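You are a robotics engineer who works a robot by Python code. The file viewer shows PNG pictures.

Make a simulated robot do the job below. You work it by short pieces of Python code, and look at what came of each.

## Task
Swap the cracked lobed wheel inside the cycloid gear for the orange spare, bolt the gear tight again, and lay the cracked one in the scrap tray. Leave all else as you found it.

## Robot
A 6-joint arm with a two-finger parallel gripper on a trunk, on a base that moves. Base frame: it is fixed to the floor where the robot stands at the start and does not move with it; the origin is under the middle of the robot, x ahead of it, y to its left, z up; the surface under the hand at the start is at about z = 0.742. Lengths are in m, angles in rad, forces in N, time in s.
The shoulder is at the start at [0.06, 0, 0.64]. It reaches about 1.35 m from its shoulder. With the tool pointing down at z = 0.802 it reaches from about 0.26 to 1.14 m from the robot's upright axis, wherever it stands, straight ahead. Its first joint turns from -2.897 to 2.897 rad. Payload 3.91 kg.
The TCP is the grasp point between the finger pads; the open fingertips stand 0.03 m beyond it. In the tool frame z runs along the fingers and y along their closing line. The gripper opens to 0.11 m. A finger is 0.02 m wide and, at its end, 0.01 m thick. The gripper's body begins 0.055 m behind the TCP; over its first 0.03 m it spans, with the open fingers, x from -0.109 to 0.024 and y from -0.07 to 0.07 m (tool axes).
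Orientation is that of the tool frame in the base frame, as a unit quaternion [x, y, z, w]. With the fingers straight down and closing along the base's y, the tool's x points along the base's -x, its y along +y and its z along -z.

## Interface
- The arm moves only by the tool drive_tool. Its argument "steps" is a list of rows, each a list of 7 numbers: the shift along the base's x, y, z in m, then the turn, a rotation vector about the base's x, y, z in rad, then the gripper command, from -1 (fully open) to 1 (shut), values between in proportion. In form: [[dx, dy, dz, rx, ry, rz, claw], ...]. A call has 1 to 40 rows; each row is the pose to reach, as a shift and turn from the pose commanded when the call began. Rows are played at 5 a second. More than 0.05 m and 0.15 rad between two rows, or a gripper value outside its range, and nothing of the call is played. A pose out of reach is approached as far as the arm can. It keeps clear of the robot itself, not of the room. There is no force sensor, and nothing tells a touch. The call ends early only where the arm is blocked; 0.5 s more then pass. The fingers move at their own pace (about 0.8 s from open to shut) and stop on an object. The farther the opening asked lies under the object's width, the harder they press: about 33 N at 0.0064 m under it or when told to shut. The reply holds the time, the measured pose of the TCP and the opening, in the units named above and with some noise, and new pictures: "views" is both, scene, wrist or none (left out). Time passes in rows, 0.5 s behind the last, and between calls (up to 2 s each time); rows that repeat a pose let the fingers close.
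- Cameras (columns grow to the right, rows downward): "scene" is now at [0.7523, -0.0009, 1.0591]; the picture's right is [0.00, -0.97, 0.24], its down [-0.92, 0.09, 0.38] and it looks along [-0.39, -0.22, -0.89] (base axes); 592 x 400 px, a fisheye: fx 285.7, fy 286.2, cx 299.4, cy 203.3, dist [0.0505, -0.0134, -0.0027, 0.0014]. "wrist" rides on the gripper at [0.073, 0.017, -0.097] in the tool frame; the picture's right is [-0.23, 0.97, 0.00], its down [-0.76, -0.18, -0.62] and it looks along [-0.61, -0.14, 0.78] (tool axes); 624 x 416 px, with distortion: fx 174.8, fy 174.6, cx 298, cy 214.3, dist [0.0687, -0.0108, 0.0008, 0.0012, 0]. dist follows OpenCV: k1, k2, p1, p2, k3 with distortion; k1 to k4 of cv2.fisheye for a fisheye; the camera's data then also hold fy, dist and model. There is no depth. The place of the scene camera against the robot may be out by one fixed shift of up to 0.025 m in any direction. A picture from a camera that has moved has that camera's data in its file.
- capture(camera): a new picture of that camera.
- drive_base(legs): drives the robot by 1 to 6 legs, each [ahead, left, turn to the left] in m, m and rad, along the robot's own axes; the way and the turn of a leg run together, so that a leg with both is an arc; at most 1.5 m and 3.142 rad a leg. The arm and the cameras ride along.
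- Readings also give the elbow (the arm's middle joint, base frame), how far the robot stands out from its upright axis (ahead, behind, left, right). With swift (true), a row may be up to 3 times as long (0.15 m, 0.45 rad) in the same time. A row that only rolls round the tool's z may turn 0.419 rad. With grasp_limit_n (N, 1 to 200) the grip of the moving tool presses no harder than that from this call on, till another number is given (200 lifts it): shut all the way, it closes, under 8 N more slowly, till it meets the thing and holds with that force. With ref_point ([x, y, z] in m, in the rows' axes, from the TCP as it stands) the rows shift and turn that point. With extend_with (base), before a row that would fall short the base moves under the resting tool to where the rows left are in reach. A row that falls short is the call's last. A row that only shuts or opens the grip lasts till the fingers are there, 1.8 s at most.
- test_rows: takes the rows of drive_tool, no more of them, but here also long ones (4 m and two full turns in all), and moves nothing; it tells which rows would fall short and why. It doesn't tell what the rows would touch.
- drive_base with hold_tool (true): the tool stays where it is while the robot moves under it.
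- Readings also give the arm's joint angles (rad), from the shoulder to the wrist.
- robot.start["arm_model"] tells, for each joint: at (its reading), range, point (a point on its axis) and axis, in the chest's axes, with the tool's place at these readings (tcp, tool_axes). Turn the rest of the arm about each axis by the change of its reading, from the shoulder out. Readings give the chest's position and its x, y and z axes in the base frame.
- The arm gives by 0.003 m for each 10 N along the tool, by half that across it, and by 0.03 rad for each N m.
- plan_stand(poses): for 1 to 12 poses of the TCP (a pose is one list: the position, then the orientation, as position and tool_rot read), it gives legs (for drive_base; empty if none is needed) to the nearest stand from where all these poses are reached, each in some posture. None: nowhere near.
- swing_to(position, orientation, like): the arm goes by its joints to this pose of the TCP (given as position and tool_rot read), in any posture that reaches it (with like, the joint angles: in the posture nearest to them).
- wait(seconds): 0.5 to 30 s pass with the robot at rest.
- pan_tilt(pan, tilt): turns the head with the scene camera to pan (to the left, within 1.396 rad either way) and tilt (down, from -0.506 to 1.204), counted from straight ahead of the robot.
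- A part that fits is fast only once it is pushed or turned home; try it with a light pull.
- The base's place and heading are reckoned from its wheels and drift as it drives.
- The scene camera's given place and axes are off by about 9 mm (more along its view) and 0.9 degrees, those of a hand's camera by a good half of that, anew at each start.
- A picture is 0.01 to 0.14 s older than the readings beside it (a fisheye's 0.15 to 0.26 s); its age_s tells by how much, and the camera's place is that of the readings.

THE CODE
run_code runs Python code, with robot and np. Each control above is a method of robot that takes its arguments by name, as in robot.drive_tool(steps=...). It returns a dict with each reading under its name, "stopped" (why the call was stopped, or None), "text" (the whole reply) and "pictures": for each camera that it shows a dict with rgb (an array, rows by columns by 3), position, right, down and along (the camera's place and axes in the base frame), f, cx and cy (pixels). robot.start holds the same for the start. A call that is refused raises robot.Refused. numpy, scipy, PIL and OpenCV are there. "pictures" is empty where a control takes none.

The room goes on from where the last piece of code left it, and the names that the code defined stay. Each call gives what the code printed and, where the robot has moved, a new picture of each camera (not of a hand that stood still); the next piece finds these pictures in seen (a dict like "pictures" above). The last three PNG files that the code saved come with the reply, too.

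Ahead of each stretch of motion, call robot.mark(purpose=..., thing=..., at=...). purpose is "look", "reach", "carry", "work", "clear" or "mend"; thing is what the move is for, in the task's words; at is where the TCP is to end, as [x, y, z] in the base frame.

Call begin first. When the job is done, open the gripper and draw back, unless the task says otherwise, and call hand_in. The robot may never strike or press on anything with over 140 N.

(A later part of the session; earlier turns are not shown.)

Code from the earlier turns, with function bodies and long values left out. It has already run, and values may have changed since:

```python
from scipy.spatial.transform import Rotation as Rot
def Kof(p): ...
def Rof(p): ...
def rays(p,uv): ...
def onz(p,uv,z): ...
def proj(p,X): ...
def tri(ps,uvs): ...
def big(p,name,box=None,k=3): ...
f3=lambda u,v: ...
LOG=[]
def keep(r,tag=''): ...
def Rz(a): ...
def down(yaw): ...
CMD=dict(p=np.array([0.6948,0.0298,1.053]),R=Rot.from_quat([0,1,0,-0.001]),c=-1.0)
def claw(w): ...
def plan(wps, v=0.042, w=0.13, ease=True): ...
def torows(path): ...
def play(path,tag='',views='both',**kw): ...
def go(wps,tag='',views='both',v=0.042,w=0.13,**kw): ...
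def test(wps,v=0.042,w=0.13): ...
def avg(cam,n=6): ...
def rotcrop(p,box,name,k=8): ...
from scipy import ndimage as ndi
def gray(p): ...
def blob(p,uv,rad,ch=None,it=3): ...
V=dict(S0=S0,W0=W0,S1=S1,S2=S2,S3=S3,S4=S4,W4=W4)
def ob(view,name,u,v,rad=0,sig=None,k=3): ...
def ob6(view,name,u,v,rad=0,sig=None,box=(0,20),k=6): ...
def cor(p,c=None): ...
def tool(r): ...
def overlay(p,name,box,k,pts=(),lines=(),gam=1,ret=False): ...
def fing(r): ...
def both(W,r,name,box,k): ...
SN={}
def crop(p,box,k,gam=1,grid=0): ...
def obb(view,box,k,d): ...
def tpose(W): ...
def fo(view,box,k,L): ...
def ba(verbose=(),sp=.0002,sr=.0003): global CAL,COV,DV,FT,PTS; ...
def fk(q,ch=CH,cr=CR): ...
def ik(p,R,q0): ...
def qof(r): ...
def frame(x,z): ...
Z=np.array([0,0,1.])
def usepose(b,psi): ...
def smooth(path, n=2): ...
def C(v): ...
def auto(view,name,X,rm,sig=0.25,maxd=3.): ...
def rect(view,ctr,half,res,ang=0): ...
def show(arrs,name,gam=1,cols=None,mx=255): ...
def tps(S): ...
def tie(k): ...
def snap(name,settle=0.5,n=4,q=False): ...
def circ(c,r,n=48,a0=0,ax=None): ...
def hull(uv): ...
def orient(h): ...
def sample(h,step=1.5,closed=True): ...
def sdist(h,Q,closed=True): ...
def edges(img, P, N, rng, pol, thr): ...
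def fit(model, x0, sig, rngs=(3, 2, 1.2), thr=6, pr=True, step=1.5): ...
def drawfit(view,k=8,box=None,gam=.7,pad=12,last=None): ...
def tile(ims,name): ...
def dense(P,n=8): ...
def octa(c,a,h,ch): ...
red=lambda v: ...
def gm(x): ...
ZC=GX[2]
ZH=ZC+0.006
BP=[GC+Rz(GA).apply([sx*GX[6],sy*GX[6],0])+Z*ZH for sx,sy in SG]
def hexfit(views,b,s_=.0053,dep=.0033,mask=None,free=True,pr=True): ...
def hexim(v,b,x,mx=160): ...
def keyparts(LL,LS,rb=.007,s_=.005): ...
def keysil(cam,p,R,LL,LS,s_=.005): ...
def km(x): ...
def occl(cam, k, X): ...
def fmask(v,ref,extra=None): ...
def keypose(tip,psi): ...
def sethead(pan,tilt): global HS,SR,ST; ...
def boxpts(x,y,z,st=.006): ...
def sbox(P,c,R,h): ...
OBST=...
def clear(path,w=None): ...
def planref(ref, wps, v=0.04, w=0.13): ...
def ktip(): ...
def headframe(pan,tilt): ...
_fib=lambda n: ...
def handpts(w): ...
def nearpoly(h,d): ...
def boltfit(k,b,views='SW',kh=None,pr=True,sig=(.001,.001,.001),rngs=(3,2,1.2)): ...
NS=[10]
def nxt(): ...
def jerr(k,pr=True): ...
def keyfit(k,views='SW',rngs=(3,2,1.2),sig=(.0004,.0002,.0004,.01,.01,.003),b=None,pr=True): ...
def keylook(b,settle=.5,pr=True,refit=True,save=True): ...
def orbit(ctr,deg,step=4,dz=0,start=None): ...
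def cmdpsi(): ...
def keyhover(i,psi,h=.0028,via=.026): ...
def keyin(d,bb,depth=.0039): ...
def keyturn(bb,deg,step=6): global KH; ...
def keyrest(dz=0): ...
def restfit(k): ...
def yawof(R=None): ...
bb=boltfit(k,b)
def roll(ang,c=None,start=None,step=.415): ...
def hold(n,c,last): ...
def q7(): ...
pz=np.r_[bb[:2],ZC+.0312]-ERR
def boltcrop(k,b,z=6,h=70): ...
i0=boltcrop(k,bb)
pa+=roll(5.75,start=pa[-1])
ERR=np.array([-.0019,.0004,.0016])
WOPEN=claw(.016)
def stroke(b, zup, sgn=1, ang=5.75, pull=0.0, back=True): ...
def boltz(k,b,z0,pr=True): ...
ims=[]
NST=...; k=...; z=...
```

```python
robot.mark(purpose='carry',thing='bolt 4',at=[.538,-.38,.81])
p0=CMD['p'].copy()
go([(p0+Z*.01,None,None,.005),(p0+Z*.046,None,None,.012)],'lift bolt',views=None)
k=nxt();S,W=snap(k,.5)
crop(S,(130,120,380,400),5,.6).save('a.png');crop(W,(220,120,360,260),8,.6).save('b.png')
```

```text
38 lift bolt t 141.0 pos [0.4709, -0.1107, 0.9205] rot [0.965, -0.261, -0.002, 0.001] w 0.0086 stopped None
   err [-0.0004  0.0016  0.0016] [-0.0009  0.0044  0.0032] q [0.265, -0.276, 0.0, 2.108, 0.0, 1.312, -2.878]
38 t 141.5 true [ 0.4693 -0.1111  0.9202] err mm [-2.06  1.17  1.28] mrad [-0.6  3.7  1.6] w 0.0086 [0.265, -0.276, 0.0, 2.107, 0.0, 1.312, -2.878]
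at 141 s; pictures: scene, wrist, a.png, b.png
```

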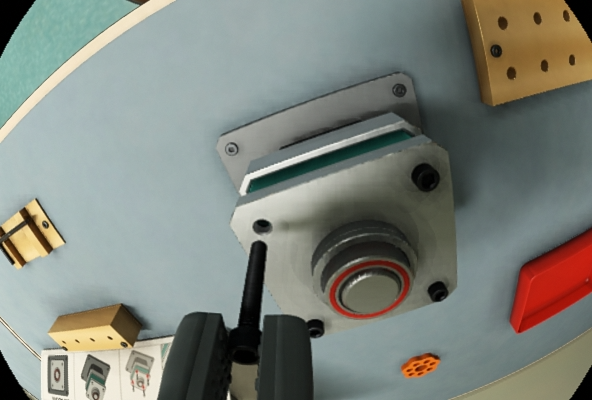

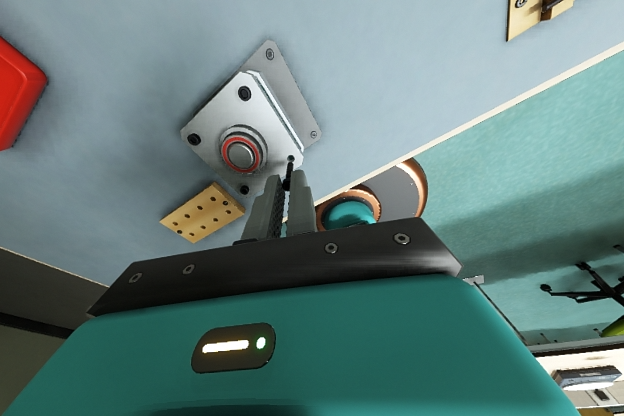

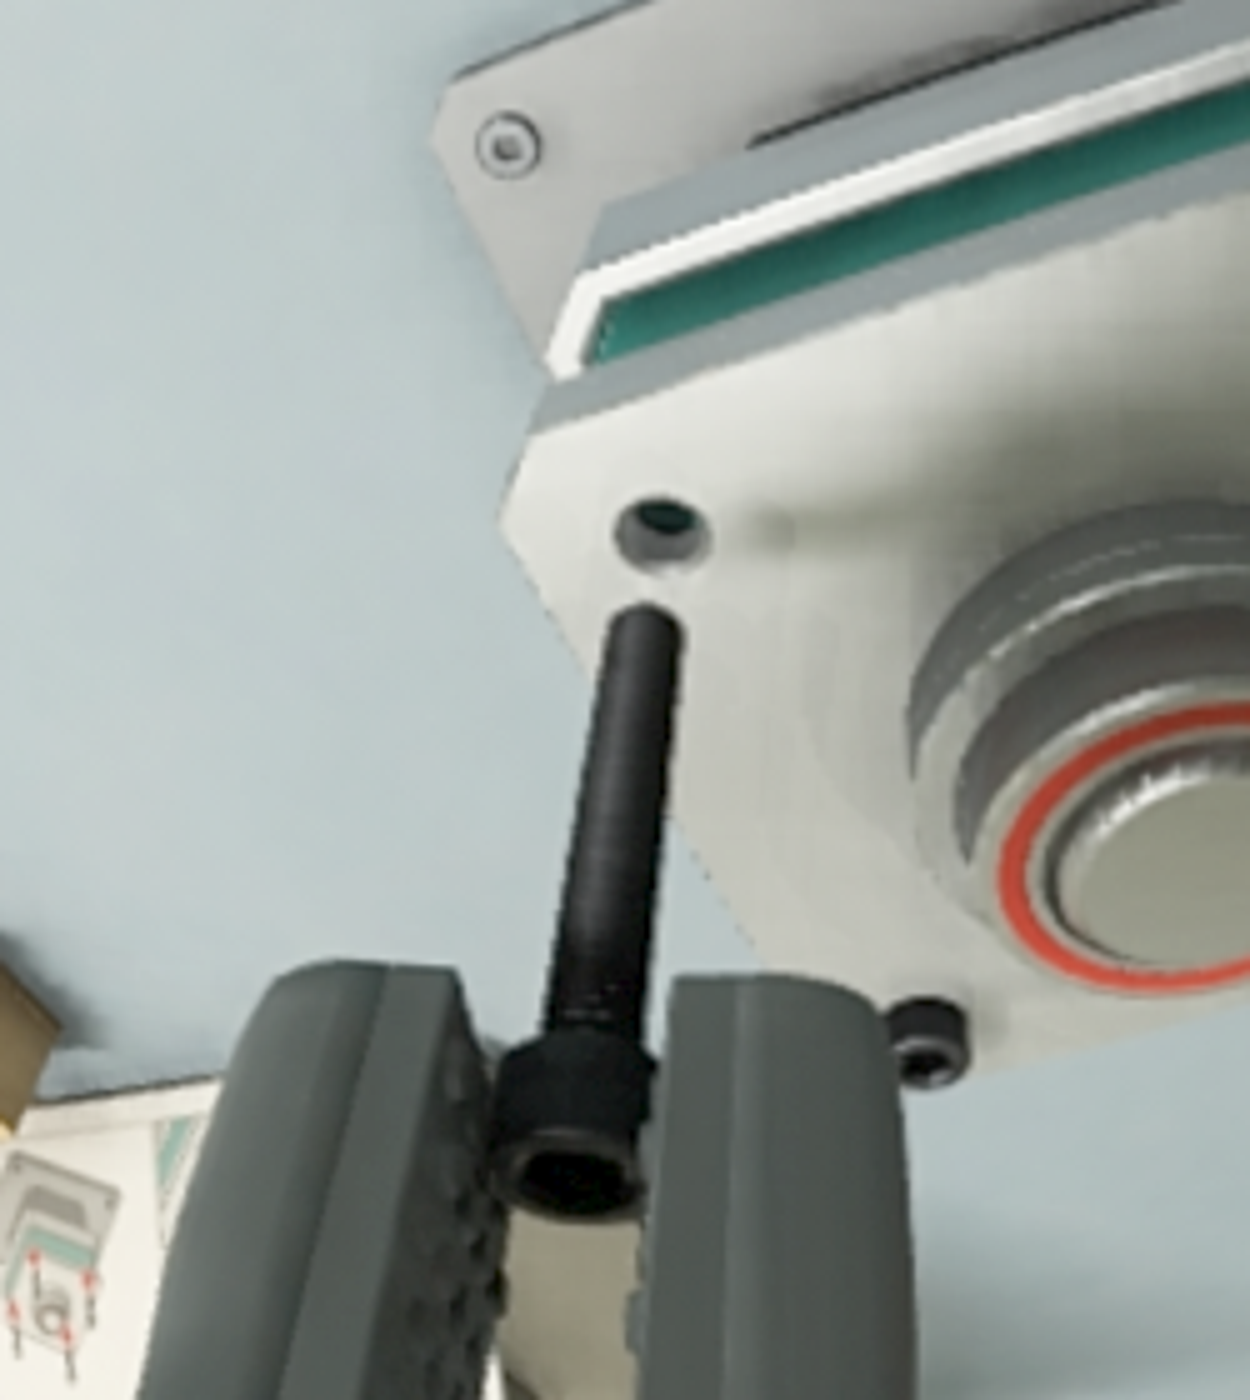

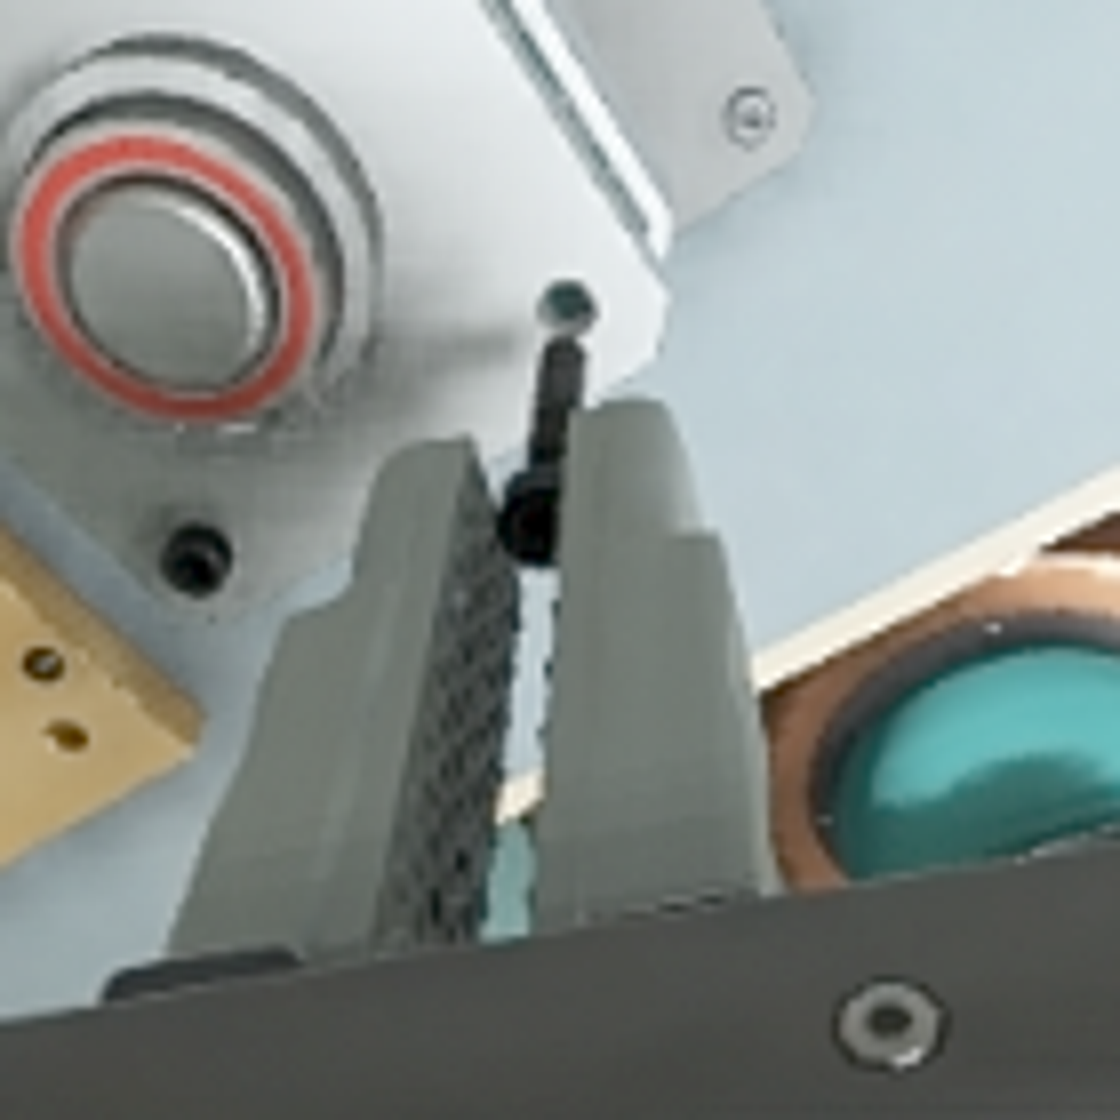

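```python
BL=.04
def cylpts(a,ax,r,z0,z1,n=32,m=5):
    Q=frame(np.cross(ax,[.3,.9,.1]),ax);return np.vstack([circ(a+ax*z,r,n,ax=Q) for z in np.linspace(z0,z1,m)])
def heldbolt(k,x0=None,freeL=False,pr=True,zmin=None):
    # x: underside of the head in the tool frame, tilt of the shank (dx/dz, dy/dz), length
    p,R=SN[k]['p'],SN[k]['R'];CC={v+k:C(v+k) for v in 'SW'}
    x0=np.r_[0,0,.0297,0,0,BL] if x0 is None else np.r_[x0[:5],BL]
    def geo(x):
        ax=np.array([x[3],x[4],1.]);return p+R.apply(x[:3]),R.apply(ax/np.linalg.norm(ax))
    a0,ax0=geo(x0);MK={}
    for v,c in CC.items():
        hh=nearpoly(hull(proj(c,cylpts(a0,ax0,.005,-.006,0))),3 if v[0]=='S' else 1.5);ss=nearpoly(hull(proj(c,cylpts(a0,ax0,.003,0,BL))),3 if v[0]=='S' else 1.5)
        if zmin is not None:
            t0=(a0[2]-zmin-.001);h2=hh;lo=nearpoly(hull(proj(c,cylpts(a0,ax0,.004,t0,BL+.005))),1);hh=lambda P,h2=h2,lo=lo:h2(P)&lo(P)
        MK[v]=(fmask(v,a0+ax0*.02,hh),fmask(v,a0-ax0*.003,ss))
    def m(x):
        a,ax=geo(x);M=[]
        for v,c in CC.items():
            M.append(dict(view=v,uv=hull(proj(c,np.r_[cylpts(a,ax,.00285,0,x[5]-.0005),cylpts(a,ax,.0024,x[5]-.0001,x[5],m=1)])),pol=1,mask=MK[v][0],thr=4))
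            M.append(dict(view=v,uv=hull(proj(c,np.r_[cylpts(a,ax,.00485,-.0055,0,m=2),cylpts(a,ax,.0044,-.006,-.006,m=1)])),pol=1,mask=MK[v][1],thr=4))
        return M
    x=fit(m,x0,[.001,.0003,.001,.02,.01,.004 if freeL else 1e-5],rngs=(5,3,2,1.2),pr=False,step=1.)
    a,ax=geo(x)
    if pr: print('  bolt in hand',(x*1e3).round(2),'axis',ax,'tip',a+ax*x[5],[len(q) for q in fit.last[1]])
    return x,a+ax*x[5],ax
k=str(NS[0]);xb,tip,ax=heldbolt(k,freeL=True);print(fit.sd*1e3)
tile([drawfit('S'+k,6),drawfit('W'+k,14)],'a.png')
def holefit(views,c0,r0,sig=(.001,.001,.001,.0005),masks=None,pr=True,rngs=(3,2,1.2),pol=1):
    CC={v:C(v) for v in views}
    m=lambda x:[dict(view=v,uv=orient(proj(c,circ(x[:3],x[3]))),pol=pol,mask=masks and masks.get(v),thr=4) for v,c in CC.items()]
    x=fit(m,np.r_[c0,r0],sig,rngs=rngs,pr=False,step=1.)
    if pr: print('  hole',x,'shift',((x[:3]-c0)*1e3).round(2),'sd',(fit.sd*1e3).round(2),[len(q) for q in fit.last[1]])
    return x
holefit(['S'+k,'W'+k],BP[3]-Z*.006,.0035)
HP=[holefit(['S4s','W5','S9'],PTS['h%d'%i],.0035)[:3] for i in range(4)]
```

```text
bolt in hand [  0.19  -0.16  29.44 -11.04   6.62  39.13] axis [-0.0166 -0.0007 -0.9999] tip [ 0.4688 -0.1111  0.8516] [151, 17, 23, 2]
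[0.164  0.0434 0.0914 5.1895 1.5101 0.1615]
  hole [ 0.4694 -0.1116  0.8382  0.004 ] shift [-0.15  0.26  0.37] sd [0.06 0.06 0.12 0.02] [52, 20]
  hole [ 0.5381 -0.3799  0.776   0.0032] shift [-0.14  0.04  0.08] sd [0.1  0.07 0.08 0.05] [22, 17, 17]
  hole [ 0.5319 -0.4152  0.7761  0.0032] shift [-0.13  0.16  0.03] sd [0.12 0.07 0.09 0.05] [22, 20, 15]
  hole [ 0.5257 -0.4506  0.7762  0.0033] shift [-0.19  0.16  0.1 ] sd [0.15 0.07 0.12 0.05] [22, 26, 14]
  hole [ 0.5194 -0.486   0.7762  0.0033] shift [-0.33  0.29  0.24] sd [0.16 0.07 0.13 0.04] [21, 34, 12]
at 141 s; pictures: a.png
```

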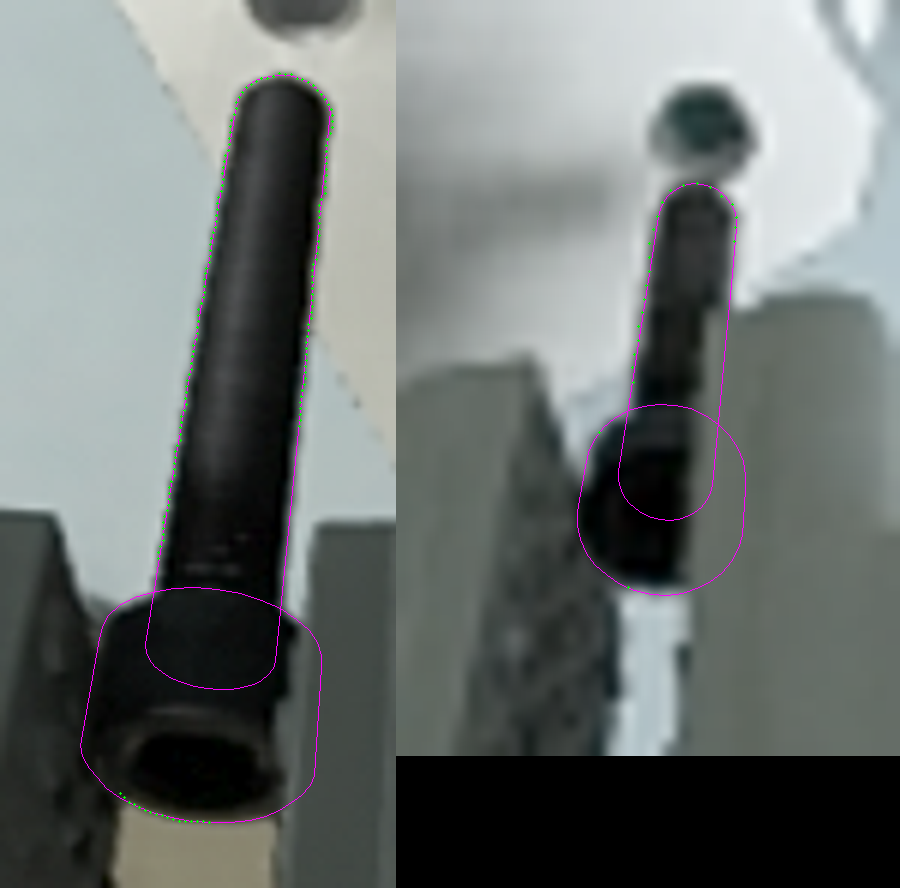

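```python
BL=.0392
def btip(x): ax=np.array([x[3],x[4],1.]);return x[:3]+ax/np.linalg.norm(ax)*BL
def boltR(x,yaw):
    ax=np.array([x[3],x[4],1.]);ax/=np.linalg.norm(ax);R=down(yaw);a=R.apply(ax);return Rot.from_rotvec(np.cross(a,-Z))*R
def boltlook(h,x,r0=.0033,settle=.5,save=True,inside=False):
    k=nxt();snap(k,settle);x,tip,ax=heldbolt(k,x,zmin=h[2] if inside else None);p,R=SN[k]['p'],SN[k]['R'];a=tip-ax*BL
    MK={v+k:fmask(v+k,h,nearpoly(hull(proj(C(v+k),cylpts(a,ax,.003,0,min(BL,a[2]-h[2])))),2 if v=='S' else 1.2)) for v in 'SW'}
    hh=h
    if not inside: hh=holefit(list(MK),h,r0,sig=(.0004,.0004,.0002,.0001),masks=MK,rngs=(2,1.2))[:3]
    print('  tip-hole mm',((tip-hh)*1e3).round(2));ims=[]
    for v,hw,z in(('S'+k,40,6),('W'+k,20,12)):
        u=proj(C(v),h+Z*.003)[0].astype(int);ims.append(crop(V[v],(u[0]-hw,u[1]-hw,u[0]+hw,u[1]+hw),z,.7))
    if save: tile(ims,'k%s.png'%k)
    return tip-hh,x,hh
def torack(j,x,via=()):
    h=HP[j];R1=boltR(x,np.radians(80));cur=CMD['p']+CMD['R'].apply(btip(x))
    wp=[(np.r_[cur[:2],.868],None,None,.02)]+list(via)+[(h-ERR+[-.01,.03,.07],R1,None),(h-ERR+Z*.02,R1,None,.025),(h-ERR+Z*.0025,R1,None,.007)]
    pa=smooth(planref(btip(x),wp),1);clear(pa,.009)
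    tips=np.array([p+R.apply(btip(x)) for p,R,c in pa]);print('tip to hub',sbox(tips,*OBST['hub']).min().round(3),len(pa))
    robot.mark(purpose='carry',thing='bolt to the rack',at=list(pa[-1][0]))
    play(pa,'over rack',views=None);return boltlook(h,x,settle=.8)
ERR=np.array([-.0012,0,.001])
d,xb,hh=torack(3,xb)
```

```text
{}
tip to hub 0.026 17
39 over rack t 145.3 pos [0.5196, -0.4856, 0.8471] rot [-0.644, 0.765, -0.002, -0.002] w 0.0086 stopped None
   err [-0.0008 -0.0002  0.0007] [0.0064 0.0051 0.0032] q [0.813, 0.159, 0.0, 1.798, -0.002, 1.176, -2.211]
39 t 146.1 true [ 0.5189 -0.4851  0.8464] err mm [-1.48  0.32  0.09] mrad [7.2 4.5 0.8] w 0.0086 [0.813, 0.159, 0.0, 1.798, -0.002, 1.176, -2.211]
  bolt in hand [ -0.    -0.1   29.29 -11.32   8.6   39.2 ] axis [-0.0064  0.0078 -0.9999] tip [ 0.5188 -0.4849  0.778 ] [171, 26, 18, 1]
  hole [ 0.5194 -0.486   0.7753  0.0033] shift [-0.01 -0.03 -0.96] sd [0.08 0.12 0.24 0.08] [19, 9]
  tip-hole mm [-0.68  1.07  2.7 ]
at 146 s; pictures: scene, wrist, k39.png
```

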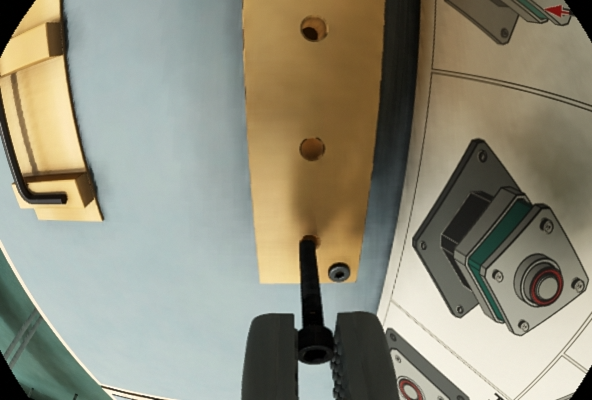

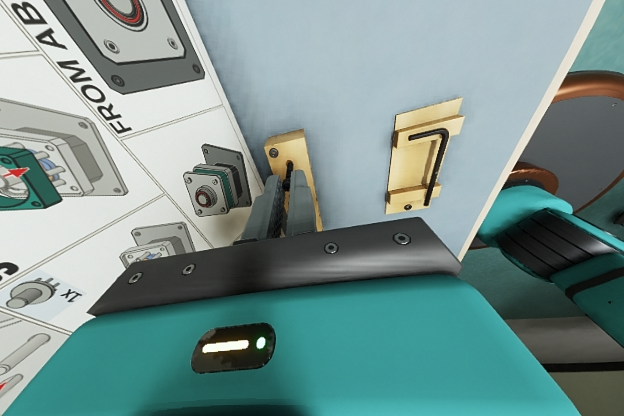

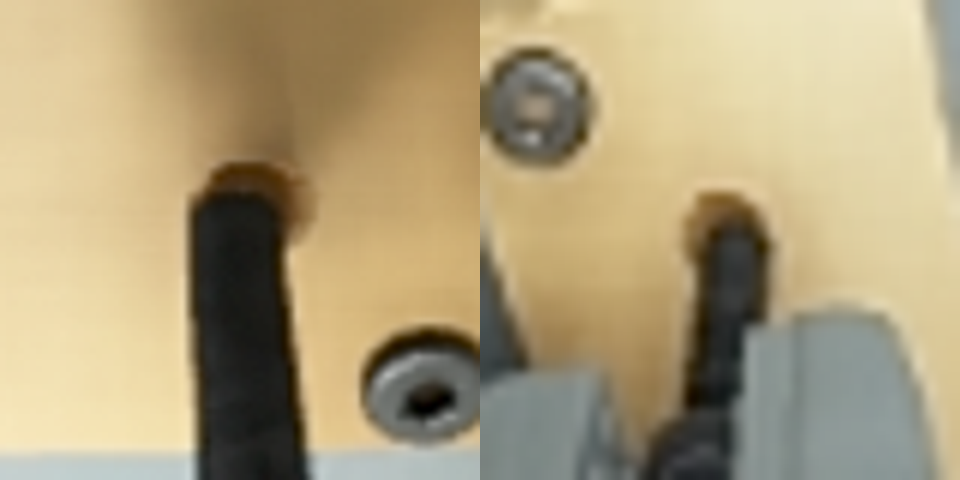

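```python
k=str(NS[0])
for j in(1,2): holefit(['S'+k],HP[j],.0038,sig=(.001,.001,.00005,.0005))
def pegin(d,depth,mark='bolt into its hole',wgt=.4):
    e=SN[str(NS[0])]['p']-CMD['p'];c=-d+wgt*(e-ERR);p1=CMD['p']+[c[0],c[1],0]
    robot.mark(purpose='carry',thing=mark,at=list(p1+Z*(c[2]-depth)))
    go([(p1+Z*min(0,c[2]+.0012),None,None,.003),(p1+Z*(c[2]-depth),None,None,.0015)],'enter',views=None)
d=heldbolt(k,xb)[1]-HP[3]
pegin(d,.003)
d,xb,hh=boltlook(HP[3],xb,inside=True)
```

```text
hole [ 0.5319 -0.4153  0.7761  0.0036] shift [-0.04 -0.1  -0.  ] sd [0.02 0.03 0.05 0.02] [71]
  hole [ 0.526  -0.4505  0.7762  0.004 ] shift [0.31 0.11 0.  ] sd [0.02 0.03 0.05 0.01] [68]
  bolt in hand [  0.03  -0.1   29.3  -13.08   8.73  39.2 ] axis [-0.0062  0.0095 -0.9999] tip [ 0.5188 -0.4849  0.7779] [171, 26, 19, 2]
40 enter t 147.4 pos [0.5203, -0.4857, 0.8423] rot [-0.644, 0.765, -0.002, -0.002] w 0.0086 stopped None
   err [-0.0007  0.0006  0.001 ] [0.0064 0.0051 0.0032] q [0.813, 0.162, 0.0, 1.801, -0.002, 1.169, -2.21]
40 t 147.9 true [ 0.5196 -0.4863  0.8419] err mm [-1.35  0.06  0.59] mrad [7.  4.3 0.7] w 0.0086 [0.815, 0.164, 0.0, 1.801, -0.002, 1.169, -2.211]
  bolt in hand [  0.04  -0.11  29.3  -23.1   10.29  39.2 ] axis [-0.0059  0.0195 -0.9998] tip [ 0.5195 -0.4857  0.7734] [131, 26, 7, 2]
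  tip-hole mm [ 0.04  0.24 -2.86]
at 148 s; pictures: scene, wrist, k40.png
```

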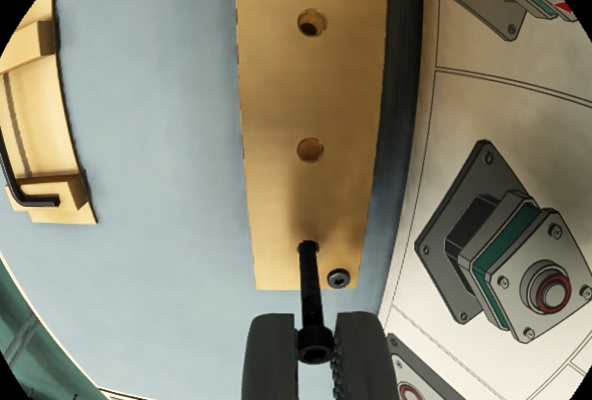

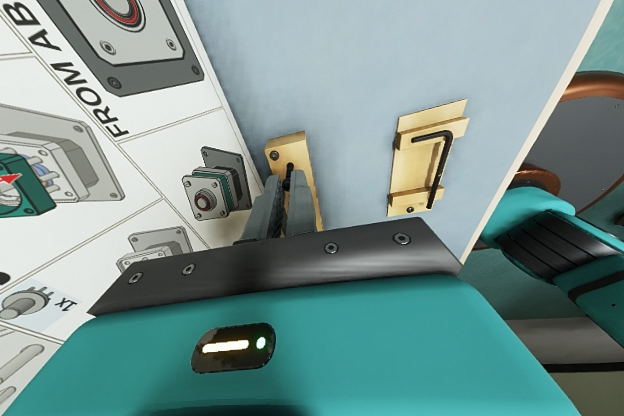

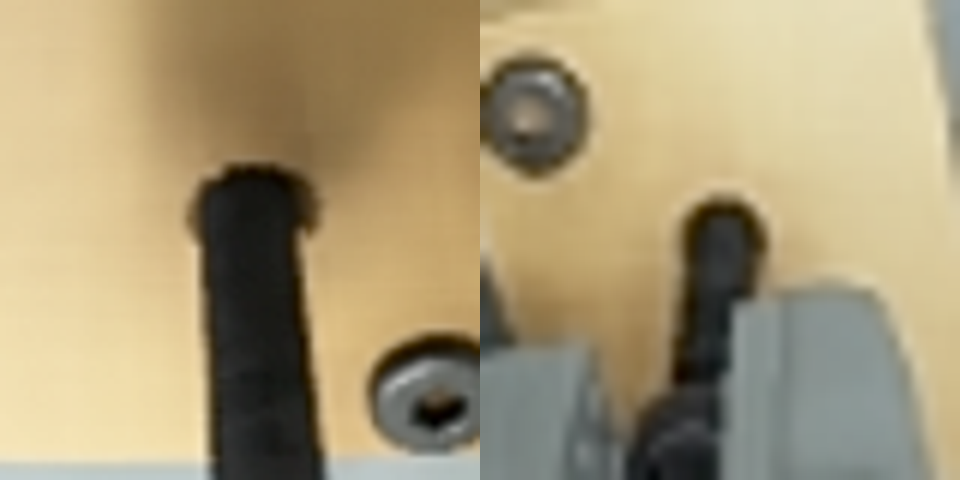

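```python
def true(settle=0):
    if settle: robot.wait(seconds=settle)
    p,R=tps(robot.capture(camera='scene')['pictures']['scene']);return p,R
dep=.0029
for dz in(.021,.004,.004,.003):
    go([(CMD['p']-Z*dz,None,None,.007)],'down',views=None);dep+=dz
    p,R=true();e=p-CMD['p'];print('depth cmd',dep,'err',e*1e3)
    if e[2]>.0019: break
k=nxt();S,W=snap(k,.5);print('tip depth',HP[3][2]-(SN[k]['p']+SN[k]['R'].apply(btip(xb)))[2])
boltcrop(k,SN[k]['p']-Z*.03).save('a.png')
```

```text
41 down t 149.0 pos [0.5203, -0.4864, 0.8224] rot [-0.644, 0.765, -0.002, -0.002] w 0.0086 stopped None
   err [-0.0007 -0.0001  0.0021] [0.0064 0.0051 0.0032] q [0.815, 0.175, 0.0, 1.826, -0.002, 1.133, -2.211]
depth cmd 0.0239 err [-0.8547 -0.2405  1.4966]
42 down t 149.7 pos [0.5198, -0.4861, 0.8185] rot [-0.644, 0.765, -0.002, -0.002] w 0.0086 stopped None
   err [-0.0012  0.0002  0.0022] [0.0064 0.0051 0.0032] q [0.813, 0.176, 0.0, 1.831, -0.002, 1.126, -2.21]
depth cmd 0.0279 err [-0.7444  0.7563  1.2066]
43 down t 150.2 pos [0.519, -0.4856, 0.8164] rot [-0.644, 0.765, -0.003, -0.002] w 0.0086 stopped None
   err [-0.002   0.0007  0.0041] [0.0048 0.0038 0.0032] q [0.813, 0.178, 0.0, 1.834, -0.002, 1.121, -2.21]
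depth cmd 0.0319 err [-0.8496  0.9544  3.3292]
41 t 150.7 true [ 0.5201 -0.4853  0.8156] err mm [-0.85  1.05  3.37] mrad [5.2 4.  0.7] w 0.0086 [0.813, 0.178, 0.0, 1.834, -0.003, 1.121, -2.208]
tip depth 0.02907632792286252
at 151 s; pictures: scene, wrist, a.png
```

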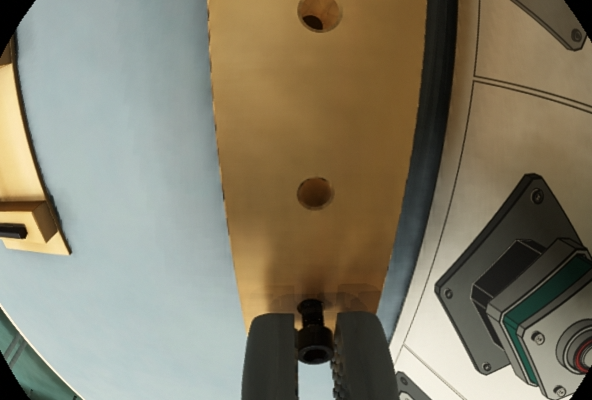

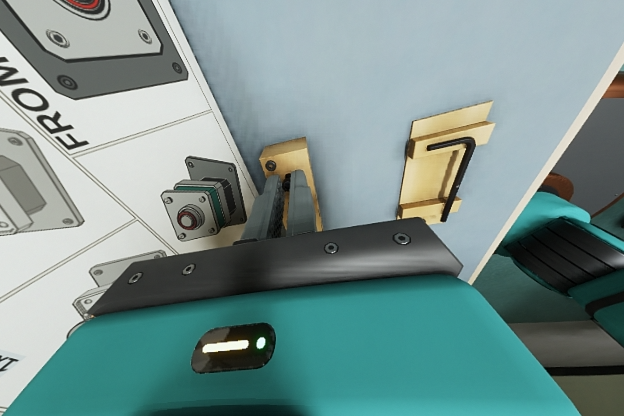

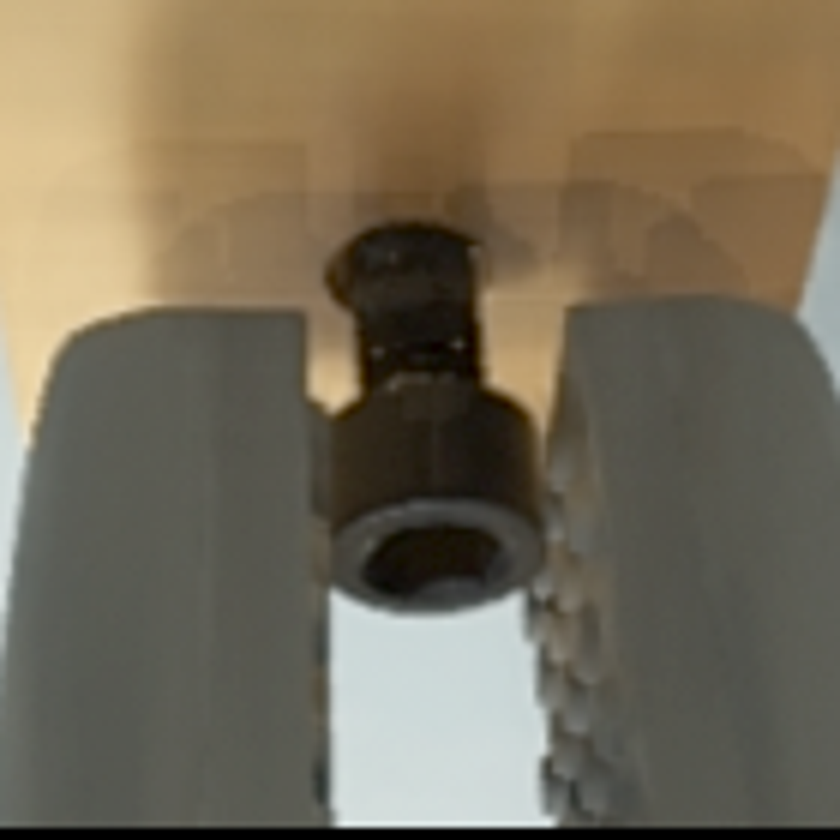

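```python
def release(up=.016,w=WOPEN,thing='bolt',dz0=0):
    p0=CMD['p']+Z*dz0;robot.mark(purpose='clear',thing=thing,at=list(p0+Z*up))
    return [(p0,CMD['R'],w),(p0,CMD['R'],w),(p0+Z*up*.4,CMD['R'],w),(p0+Z*up,CMD['R'],w)]
def planfrom(last,wps,**kw):
    sv=dict(CMD);CMD['p'],CMD['R'],CMD['c']=last
    try: return smooth(plan(wps,**kw),1)
    finally: CMD.update(sv)
def q1of(p): return -np.arctan2(p[1],p[0]-.06)
def yawfor(p,q7_): return -q7_-q1of(p)
def tobolt(i):
    global ERR
    b=BP[i];ERR=np.array([-.0014,.0003,.0011]);pz=np.r_[b[:2],ZC+.0315]-ERR;y0=yawof();y1=yawfor(pz,2.88)
    play(release(dz0=.001),'let go',views=None)
    ym=y0-2.75;cur=CMD['p']
    wp=[(cur+[-.01,.05,.06],down(y0-.6),None,.03,.147),(np.r_[pz[0],pz[1]-.03,.905],down(y0-2.0),None,.04,.147),(pz+Z*.022,down(ym+.3),None,.015,.147),(pz,down(ym),None,.008,.147)]
    pa=smooth(plan(wp),1);pa+=roll(y1-ym,start=pa[-1]);clear(pa[:-8])
    robot.mark(purpose='reach',thing='bolt %d'%(i+1),at=list(pz))
    play(pa,'around head',views=None)
    k=nxt();snap(k,.5);bb=boltfit(k,b,views='S',sig=(.0003,.0003,.0003));e=SN[k]['p']-CMD['p'];ERR=.5*(ERR+e);print('  tcp-bolt',(SN[k]['p']-bb)*1e3)
    return bb
def spinout(i,bb):
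    robot.mark(purpose='work',thing='unscrew bolt %d'%(i+1),at=list(CMD['p']))
    z=.0002
    for n in range(4):
        stroke(bb,max(0,z-.0004),back=n>0);z+=.000915
        if n in(0,3):
            k=nxt();snap(k,.5);z2=boltz(k,bb,z)
            if abs(z2-z)>.0005: print('unexpected height');return z2
            z=z2
    return z
bb=tobolt(2);z=spinout(2,bb)
p=np.r_[bb[:2],ZC+.0310+z-.0006]-ERR
pa=[(CMD['p'],CMD['R'],WOPEN),(p,CMD['R'],WOPEN)];pa+=roll(-3.3,start=pa[-1]);pa+=hold(2,1.,pa[-1]);pa.append((p+Z*.0025,pa[-1][1],1.));pa+=roll(2.0,start=pa[-1])
play(pa,'stroke',views=None)
k=nxt();snap(k,.5);z2=boltz(k,bb,z+.001);boltcrop(k,bb+Z*z2).save('a.png')
```

```text
44 let go t 152.3 pos [0.5195, -0.4864, 0.8294] rot [-0.644, 0.765, -0.002, -0.001] w 0.016 stopped None
   err [-0.0015 -0.0001  0.0001] [0.0077 0.0036 0.0032] q [0.813, 0.169, 0.0, 1.819, -0.003, 1.147, -2.21]
{('fingers', 'gear'): 20, ('fingers', 'hub'): 9}
45 around head t 158.7 pos [0.4814, -0.0456, 0.8688] rot [0.997, 0.076, -0.001, 0.002] w 0.016 stopped None
   err [-0.0011  0.0004  0.0006] [-0.0041  0.0017 -0.0009] q [0.106, -0.257, 0.0, 2.187, -0.003, 1.213, 2.885]
42 t 159.2 true [ 0.4808 -0.0464  0.8694] err mm [-1.7  -0.32  1.15] mrad [-4.1  3.1 -1.8] w 0.016 [0.108, -0.257, 0.0, 2.187, -0.003, 1.213, 2.883]
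bolt shift [-0.17 -0.03  0.25] sd [0.11 0.03 0.08] [93]
  tcp-bolt [-0.1275 -0.5888 25.2986]
46 stroke t 163.5 pos [0.4805, -0.0457, 0.8704] rot [0.982, -0.188, -0.002, -0.003] w 0.0089 stopped None
   err [-0.002   0.0001  0.0027] [0.0066 0.0028 0.0018] q [0.113, -0.257, 0.0, 2.185, 0.007, 1.215, -2.88]
43 t 164.0 true [ 0.4807 -0.046   0.8702] err mm [-1.83 -0.21  2.48] mrad [6.6 3.4 3.3] w 0.0089 [0.113, -0.257, 0.0, 2.185, 0.009, 1.215, -2.882]
  bolt up by 1.06 mm score 0.64 9
47 stroke t 171.9 pos [0.4804, -0.0455, 0.8704] rot [0.982, -0.187, -0.002, -0.001] w 0.0083 stopped None
   err [-0.0021  0.0003  0.002 ] [0.0027 0.0036 0.0038] q [0.11, -0.257, 0.0, 2.185, 0.003, 1.215, -2.876]
48 stroke t 179.8 pos [0.4804, -0.0465, 0.8708] rot [0.982, -0.19, -0.001, -0.002] w 0.0087 stopped None
   err [-0.0021 -0.0007  0.0015] [ 0.0043  0.0012 -0.0021] q [0.112, -0.26, 0.0, 2.187, 0.005, 1.215, -2.875]
49 stroke t 187.7 pos [0.4814, -0.0458, 0.873] rot [0.982, -0.186, 0.001, -0.001] w 0.0084 stopped None
   err [-0.0011 -0.      0.0028] [ 0.0016 -0.0023  0.0057] q [0.11, -0.262, 0.0, 2.185, 0.002, 1.213, -2.876]
44 t 188.2 true [ 0.4804 -0.0457  0.8725] err mm [-2.15  0.06  2.27] mrad [ 0.2 -3.2  5.8] w 0.0084 [0.11, -0.262, 0.0, 2.185, 0.002, 1.213, -2.878]
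  bolt up by 3.76 mm score 0.42 8
50 stroke t 193.1 pos [0.4804, -0.0454, 0.8743] rot [-0.667, 0.745, 0.001, 0.003] w 0.0085 stopped None
   err [-0.0021  0.0004  0.0009] [ 0.0055 -0.0031 -0.001 ] q [0.11, -0.262, 0.0, 2.182, 0.003, 1.218, -1.571]
45 t 193.6 true [ 0.4809 -0.0448  0.8746] err mm [-1.58  0.98  1.24] mrad [ 2.9 -1.2  0.5] w 0.0085 [0.11, -0.262, 0.0, 2.182, 0.003, 1.218, -1.573]
  bolt up by 7.21 mm score 0.93 15
at 194 s; pictures: scene, wrist, a.png
```

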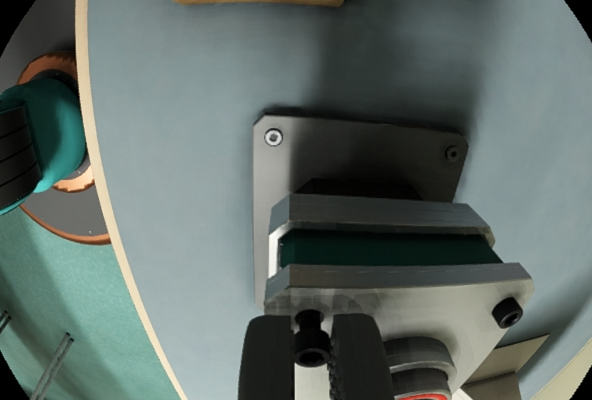

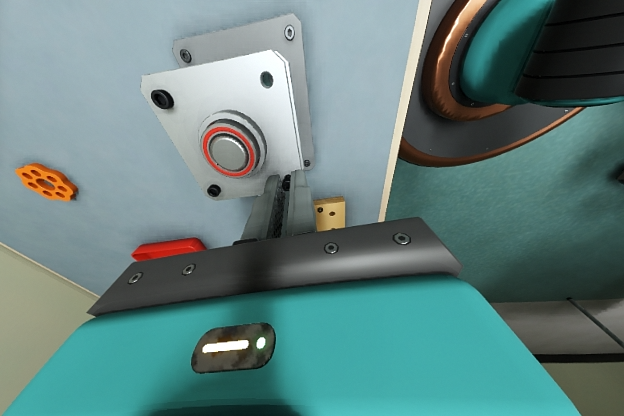

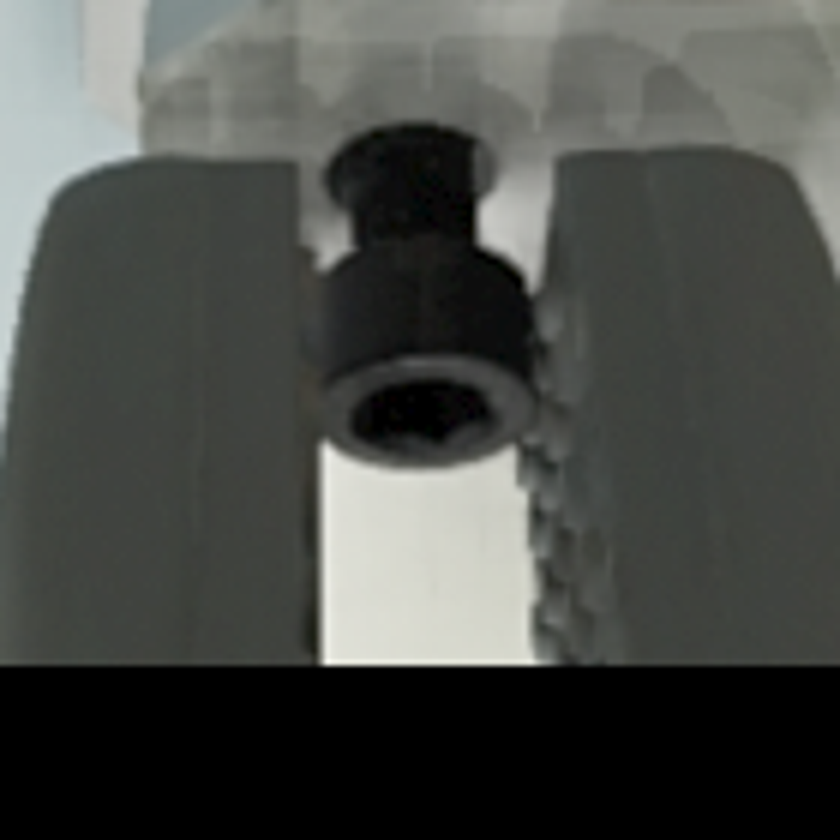

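```python
def stow(j,z,bb):
    global ERR
    k=str(NS[0]);p,R=SN[k]['p'],SN[k]['R'];a=R.inv().apply(np.r_[bb[:2],ZC+z]-p);x=np.r_[np.clip(a[0],-.0015,.0015),-.0001,a[2],0,.008,BL]
    robot.mark(purpose='carry',thing='bolt to the rack',at=list(HP[j]+Z*.04))
    p0=CMD['p'].copy();go([(p0+Z*.008,None,None,.008),(p0+Z*.04,None,None,.016)],'lift bolt',views=None)
    ERR=np.array([-.001,.0003,.0009])
    d,x,hh=torack(j,x,via=[([.50,-.20,.872],None,None)] if CMD['p'][1]>-.09 else [])
    d=d+hh-HP[j]
    if np.hypot(*d[:2])>.003: print('far off');return False
    pegin(d,.003);d,x,hh=boltlook(HP[j],x,inside=True)
    if d[2]>-.002 or np.hypot(*d[:2])>.001: print('not in');return False
    e=SN[str(NS[0])]['p']-CMD['p']
    go([(CMD['p']-Z*(.029+d[2]-.5*(e[2]-ERR[2])),None,None,.007)],'down',views=None);print(true()[0]-CMD['p'])
    return True
ok=stow(2,z2,bb)
```

```text
51 lift bolt t 194.7 pos [0.4814, -0.0454, 0.9125] rot [-0.668, 0.744, 0.001, 0.003] w 0.0085 stopped None
   err [-0.0011  0.0004 -0.0009] [ 0.0055 -0.0031  0.0018] q [0.108, -0.279, 0.0, 2.121, 0.003, 1.297, -1.573]
{}
tip to hub 0.013 18
52 over rack t 199.2 pos [0.5253, -0.4511, 0.8478] rot [-0.643, 0.765, -0.002, 0.003] w 0.0085 stopped None
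   err [-0.0012 -0.0013  0.0012] [0.0022 0.0007 0.0017] q [0.771, 0.124, 0.0, 1.84, 0.005, 1.169, -2.171]
46 t 200.0 true [ 0.5248 -0.4494  0.8478] err mm [-1.75  0.32  1.23] mrad [ 1.2  2.2 -0.7] w 0.0085 [0.771, 0.124, 0.0, 1.84, 0.005, 1.169, -2.169]
  bolt in hand [ 0.43 -0.1  29.14  7.92 -1.   39.2 ] axis [ 0.0053 -0.0082 -1.    ] tip [ 0.5252 -0.4502  0.7795] [170, 25, 21, 0]
  hole [ 0.5257 -0.4506  0.7757  0.0036] shift [ 0.04  0.02 -0.53] sd [0.05 0.1  0.23 0.09] [25, 9]
  tip-hole mm [-0.54  0.34  3.77]
53 enter t 201.2 pos [0.5262, -0.4491, 0.8418] rot [-0.643, 0.765, -0.002, 0.003] w 0.0085 stopped None
   err [-0.0005  0.001   0.0013] [0.0022 0.0007 0.0017] q [0.771, 0.127, 0.0, 1.847, 0.005, 1.159, -2.169]
47 t 201.7 true [ 0.5255 -0.4493  0.8417] err mm [-1.25  0.77  1.24] mrad [ 1.2  2.1 -0.6] w 0.0085 [0.771, 0.127, 0.0, 1.847, 0.005, 1.159, -2.169]
  bolt in hand [ 0.54 -0.16 29.2  -2.12  2.85 39.2 ] axis [ 0.0033  0.0024 -1.    ] tip [ 0.5258 -0.4498  0.7733] [118, 25, 8, 1]
  tip-hole mm [ 0.17  0.76 -2.91]
54 down t 202.9 pos [0.5255, -0.4502, 0.8173] rot [-0.643, 0.765, -0.002, 0.003] w 0.0085 stopped None
   err [-0.0012 -0.0001  0.0028] [0.0022 0.0007 0.0017] q [0.771, 0.141, 0.0, 1.878, 0.005, 1.115, -2.169]
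[-0.0014  0.001   0.0025]
at 203 s; pictures: scene, wrist, k46.png, k47.png
```

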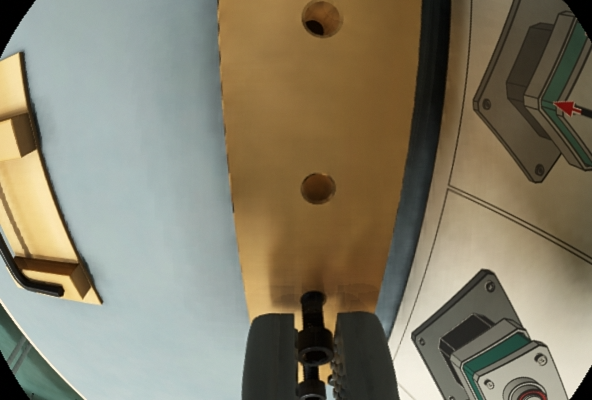

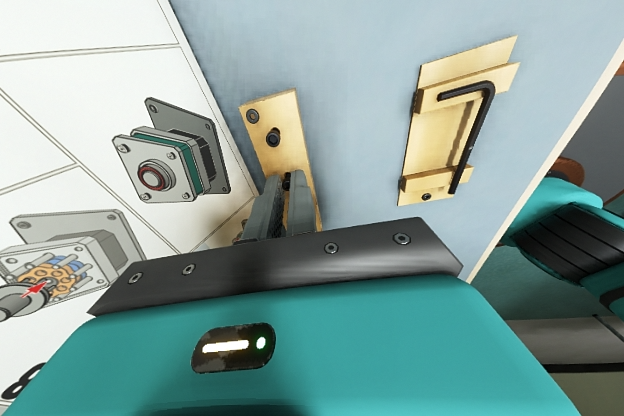

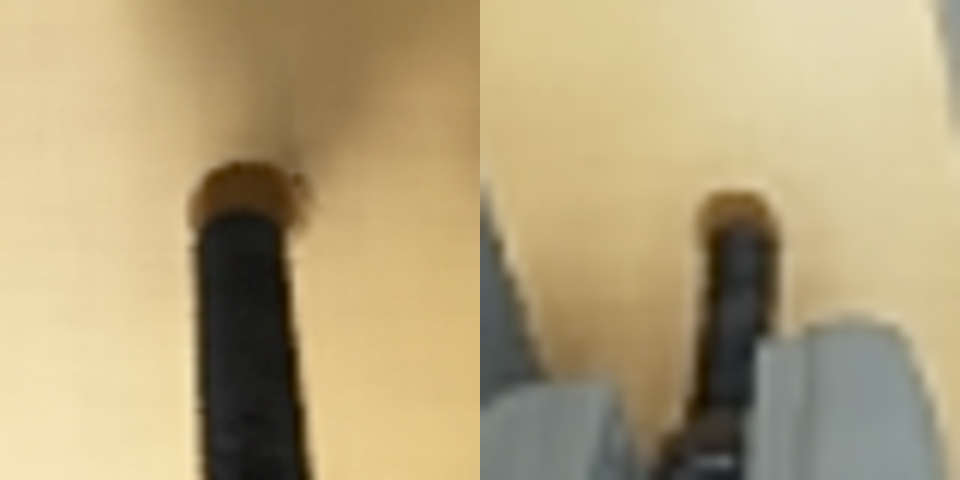

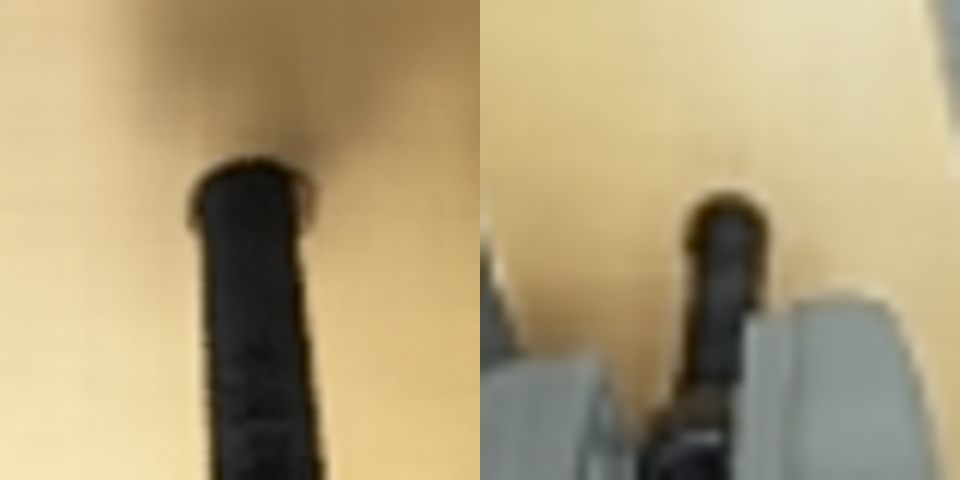

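```python
def laststroke(bb,z):
    p=np.r_[bb[:2],ZC+.0310+z-.0006]-ERR
    pa=[(CMD['p'],CMD['R'],WOPEN),(p,CMD['R'],WOPEN)];pa+=roll(-3.3,start=pa[-1]);pa+=hold(2,1.,pa[-1]);pa.append((p+Z*.0025,pa[-1][1],1.));pa+=roll(2.1,start=pa[-1])
    play(pa,'stroke',views=None)
    k=nxt();snap(k,.5);z2=boltz(k,bb,z+.0015);boltcrop(k,bb+Z*z2,4).save('a.png');return z2
bb=tobolt(1);z=spinout(1,bb)
if z>.0035:
    z2=laststroke(bb,z)
    if z2>.0049: ok=stow(1,z2,bb)
```

```text
55 let go t 204.2 pos [0.5252, -0.4497, 0.8331] rot [-0.643, 0.766, -0.002, 0.002] w 0.0157 stopped None
   err [-0.0015  0.0004  0.0016] [0.0009 0.0022 0.0004] q [0.771, 0.133, 0.0, 1.857, 0.005, 1.145, -2.169]
{('fingers', 'gear'): 20, ('fingers', 'hub'): 7}
56 around head t 210.0 pos [0.547, -0.0559, 0.8701] rot [0.997, 0.073, 0.0, 0.0] w 0.0157 stopped None
   err [-0.0017  0.0017  0.0019] [0.     0.     0.0019] q [0.117, -0.141, 0.0, 2.087, 0.0, 1.196, 2.88]
48 t 210.5 true [ 0.5467 -0.0572  0.8694] err mm [-2.    0.41  1.2 ] mrad [0.2 0.3 1.7] w 0.0157 [0.117, -0.141, 0.0, 2.087, 0.002, 1.196, 2.878]
bolt shift [-0.28  0.04  0.18] sd [0.11 0.03 0.08] [98]
  tcp-bolt [-0.3244  0.0628 25.4192]
57 stroke t 214.7 pos [0.5471, -0.0565, 0.8702] rot [0.982, -0.19, -0.001, 0.0] w 0.0086 stopped None
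   err [-0.0016  0.0011  0.0025] [0.0004 0.002  0.0066] q [0.117, -0.14, 0.0, 2.084, 0.0, 1.201, -2.875]
49 t 215.2 true [ 0.5468 -0.0572  0.8703] err mm [-1.93  0.35  2.66] mrad [-1.   5.2  6.8] w 0.0086 [0.117, -0.14, 0.0, 2.084, 0.0, 1.201, -2.876]
  bolt up by 0.96 mm score 1.13 8
58 stroke t 222.9 pos [0.5468, -0.0565, 0.8703] rot [0.981, -0.194, -0.004, -0.002] w 0.0082 stopped None
   err [-0.0019  0.0011  0.0021] [ 0.0055  0.0071 -0.0016] q [0.119, -0.14, 0.0, 2.084, 0.005, 1.203, -2.875]
59 stroke t 230.8 pos [0.5482, -0.0575, 0.8736] rot [0.982, -0.191, 0.003, 0.0] w 0.0089 stopped None
   err [-0.0005  0.0001  0.0044] [-0.0012 -0.0059  0.0047] q [0.117, -0.143, 0.0, 2.084, 0.0, 1.196, -2.876]
60 stroke t 238.7 pos [0.5467, -0.0581, 0.8725] rot [0.981, -0.192, -0.002, -0.001] w 0.0084 stopped None
   err [-0.002  -0.0005  0.0024] [0.0027 0.0035 0.0023] q [0.119, -0.143, 0.0, 2.082, 0.002, 1.203, -2.875]
50 t 239.2 true [ 0.5466 -0.0572  0.8723] err mm [-2.13  0.4   2.25] mrad [1.5 2.1 5.4] w 0.0084 [0.119, -0.143, 0.0, 2.082, 0.002, 1.203, -2.878]
  bolt up by 3.76 mm score 1.08 8
61 stroke t 244.5 pos [0.5468, -0.0572, 0.8756] rot [-0.701, 0.713, 0.0, 0.001] w 0.0086 stopped None
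   err [-0.0019  0.0004  0.0023] [ 0.0014 -0.0014  0.0011] q [0.117, -0.145, 0.0, 2.08, 0.003, 1.204, -1.672]
51 t 245.0 true [ 0.5472 -0.0563  0.8748] err mm [-1.49  1.31  1.42] mrad [1.8 2.4 0.1] w 0.0086 [0.117, -0.143, 0.0, 2.079, 0.002, 1.206, -1.672]
  bolt up by 5.81 mm score 0.91 15
62 lift bolt t 246.8 pos [0.5455, -0.0586, 0.9144] rot [-0.701, 0.713, 0.002, -0.001] w 0.0086 stopped None
   err [-0.0032 -0.001   0.0011] [0.0015 0.0042 0.0011] q [0.12, -0.162, 0.0, 2.021, 0.002, 1.281, -1.674]
{}
tip to hub 0.016 17
63 over rack t 251.2 pos [0.5313, -0.415, 0.8484] rot [-0.643, 0.766, -0.002, 0.003] w 0.0086 stopped None
   err [-0.0015 -0.0005  0.0004] [0.0022 0.0007 0.0004] q [0.724, 0.093, 0.0, 1.878, 0.007, 1.164, -2.124]
52 t 252.0 true [ 0.5307 -0.4132  0.8483] err mm [-2.06  1.23  0.33] mrad [ 3.   1.5 -0.4] w 0.0086 [0.724, 0.093, 0.0, 1.878, 0.007, 1.164, -2.124]
  bolt in hand [ 0.37 -0.12 30.74 -0.75 -2.05 39.2 ] axis [ 0.0085  0.002  -1.    ] tip [ 0.5313 -0.4135  0.7784] [166, 12, 22, 1]
  hole [ 0.532  -0.4152  0.7753  0.0034] shift [ 0.12  0.03 -0.76] sd [0.12 0.13 0.23 0.11] [11, 10]
  tip-hole mm [-0.76  1.7   3.08]
64 enter t 253.2 pos [0.5322, -0.4151, 0.844] rot [-0.643, 0.766, -0.002, 0.003] w 0.0086 stopped None
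   err [-0.0008  0.0007  0.0016] [0.0022 0.0007 0.0004] q [0.724, 0.096, 0.0, 1.883, 0.007, 1.155, -2.124]
53 t 253.7 true [ 0.5316 -0.414   0.8429] err mm [-1.38  1.79  0.46] mrad [ 3.1  1.5 -0.4] w 0.0086 [0.724, 0.096, 0.0, 1.883, 0.007, 1.155, -2.124]
  bolt in hand [ 0.3  -0.17 30.64 -6.94  1.85 39.2 ] axis [ 0.0057  0.0089 -0.9999] tip [ 0.5321 -0.414   0.7731] [123, 20, 7, 2]
  tip-hole mm [ 0.2   1.26 -2.99]
not in
at 254 s; pictures: scene, wrist, a.png, k52.png, k53.png
```

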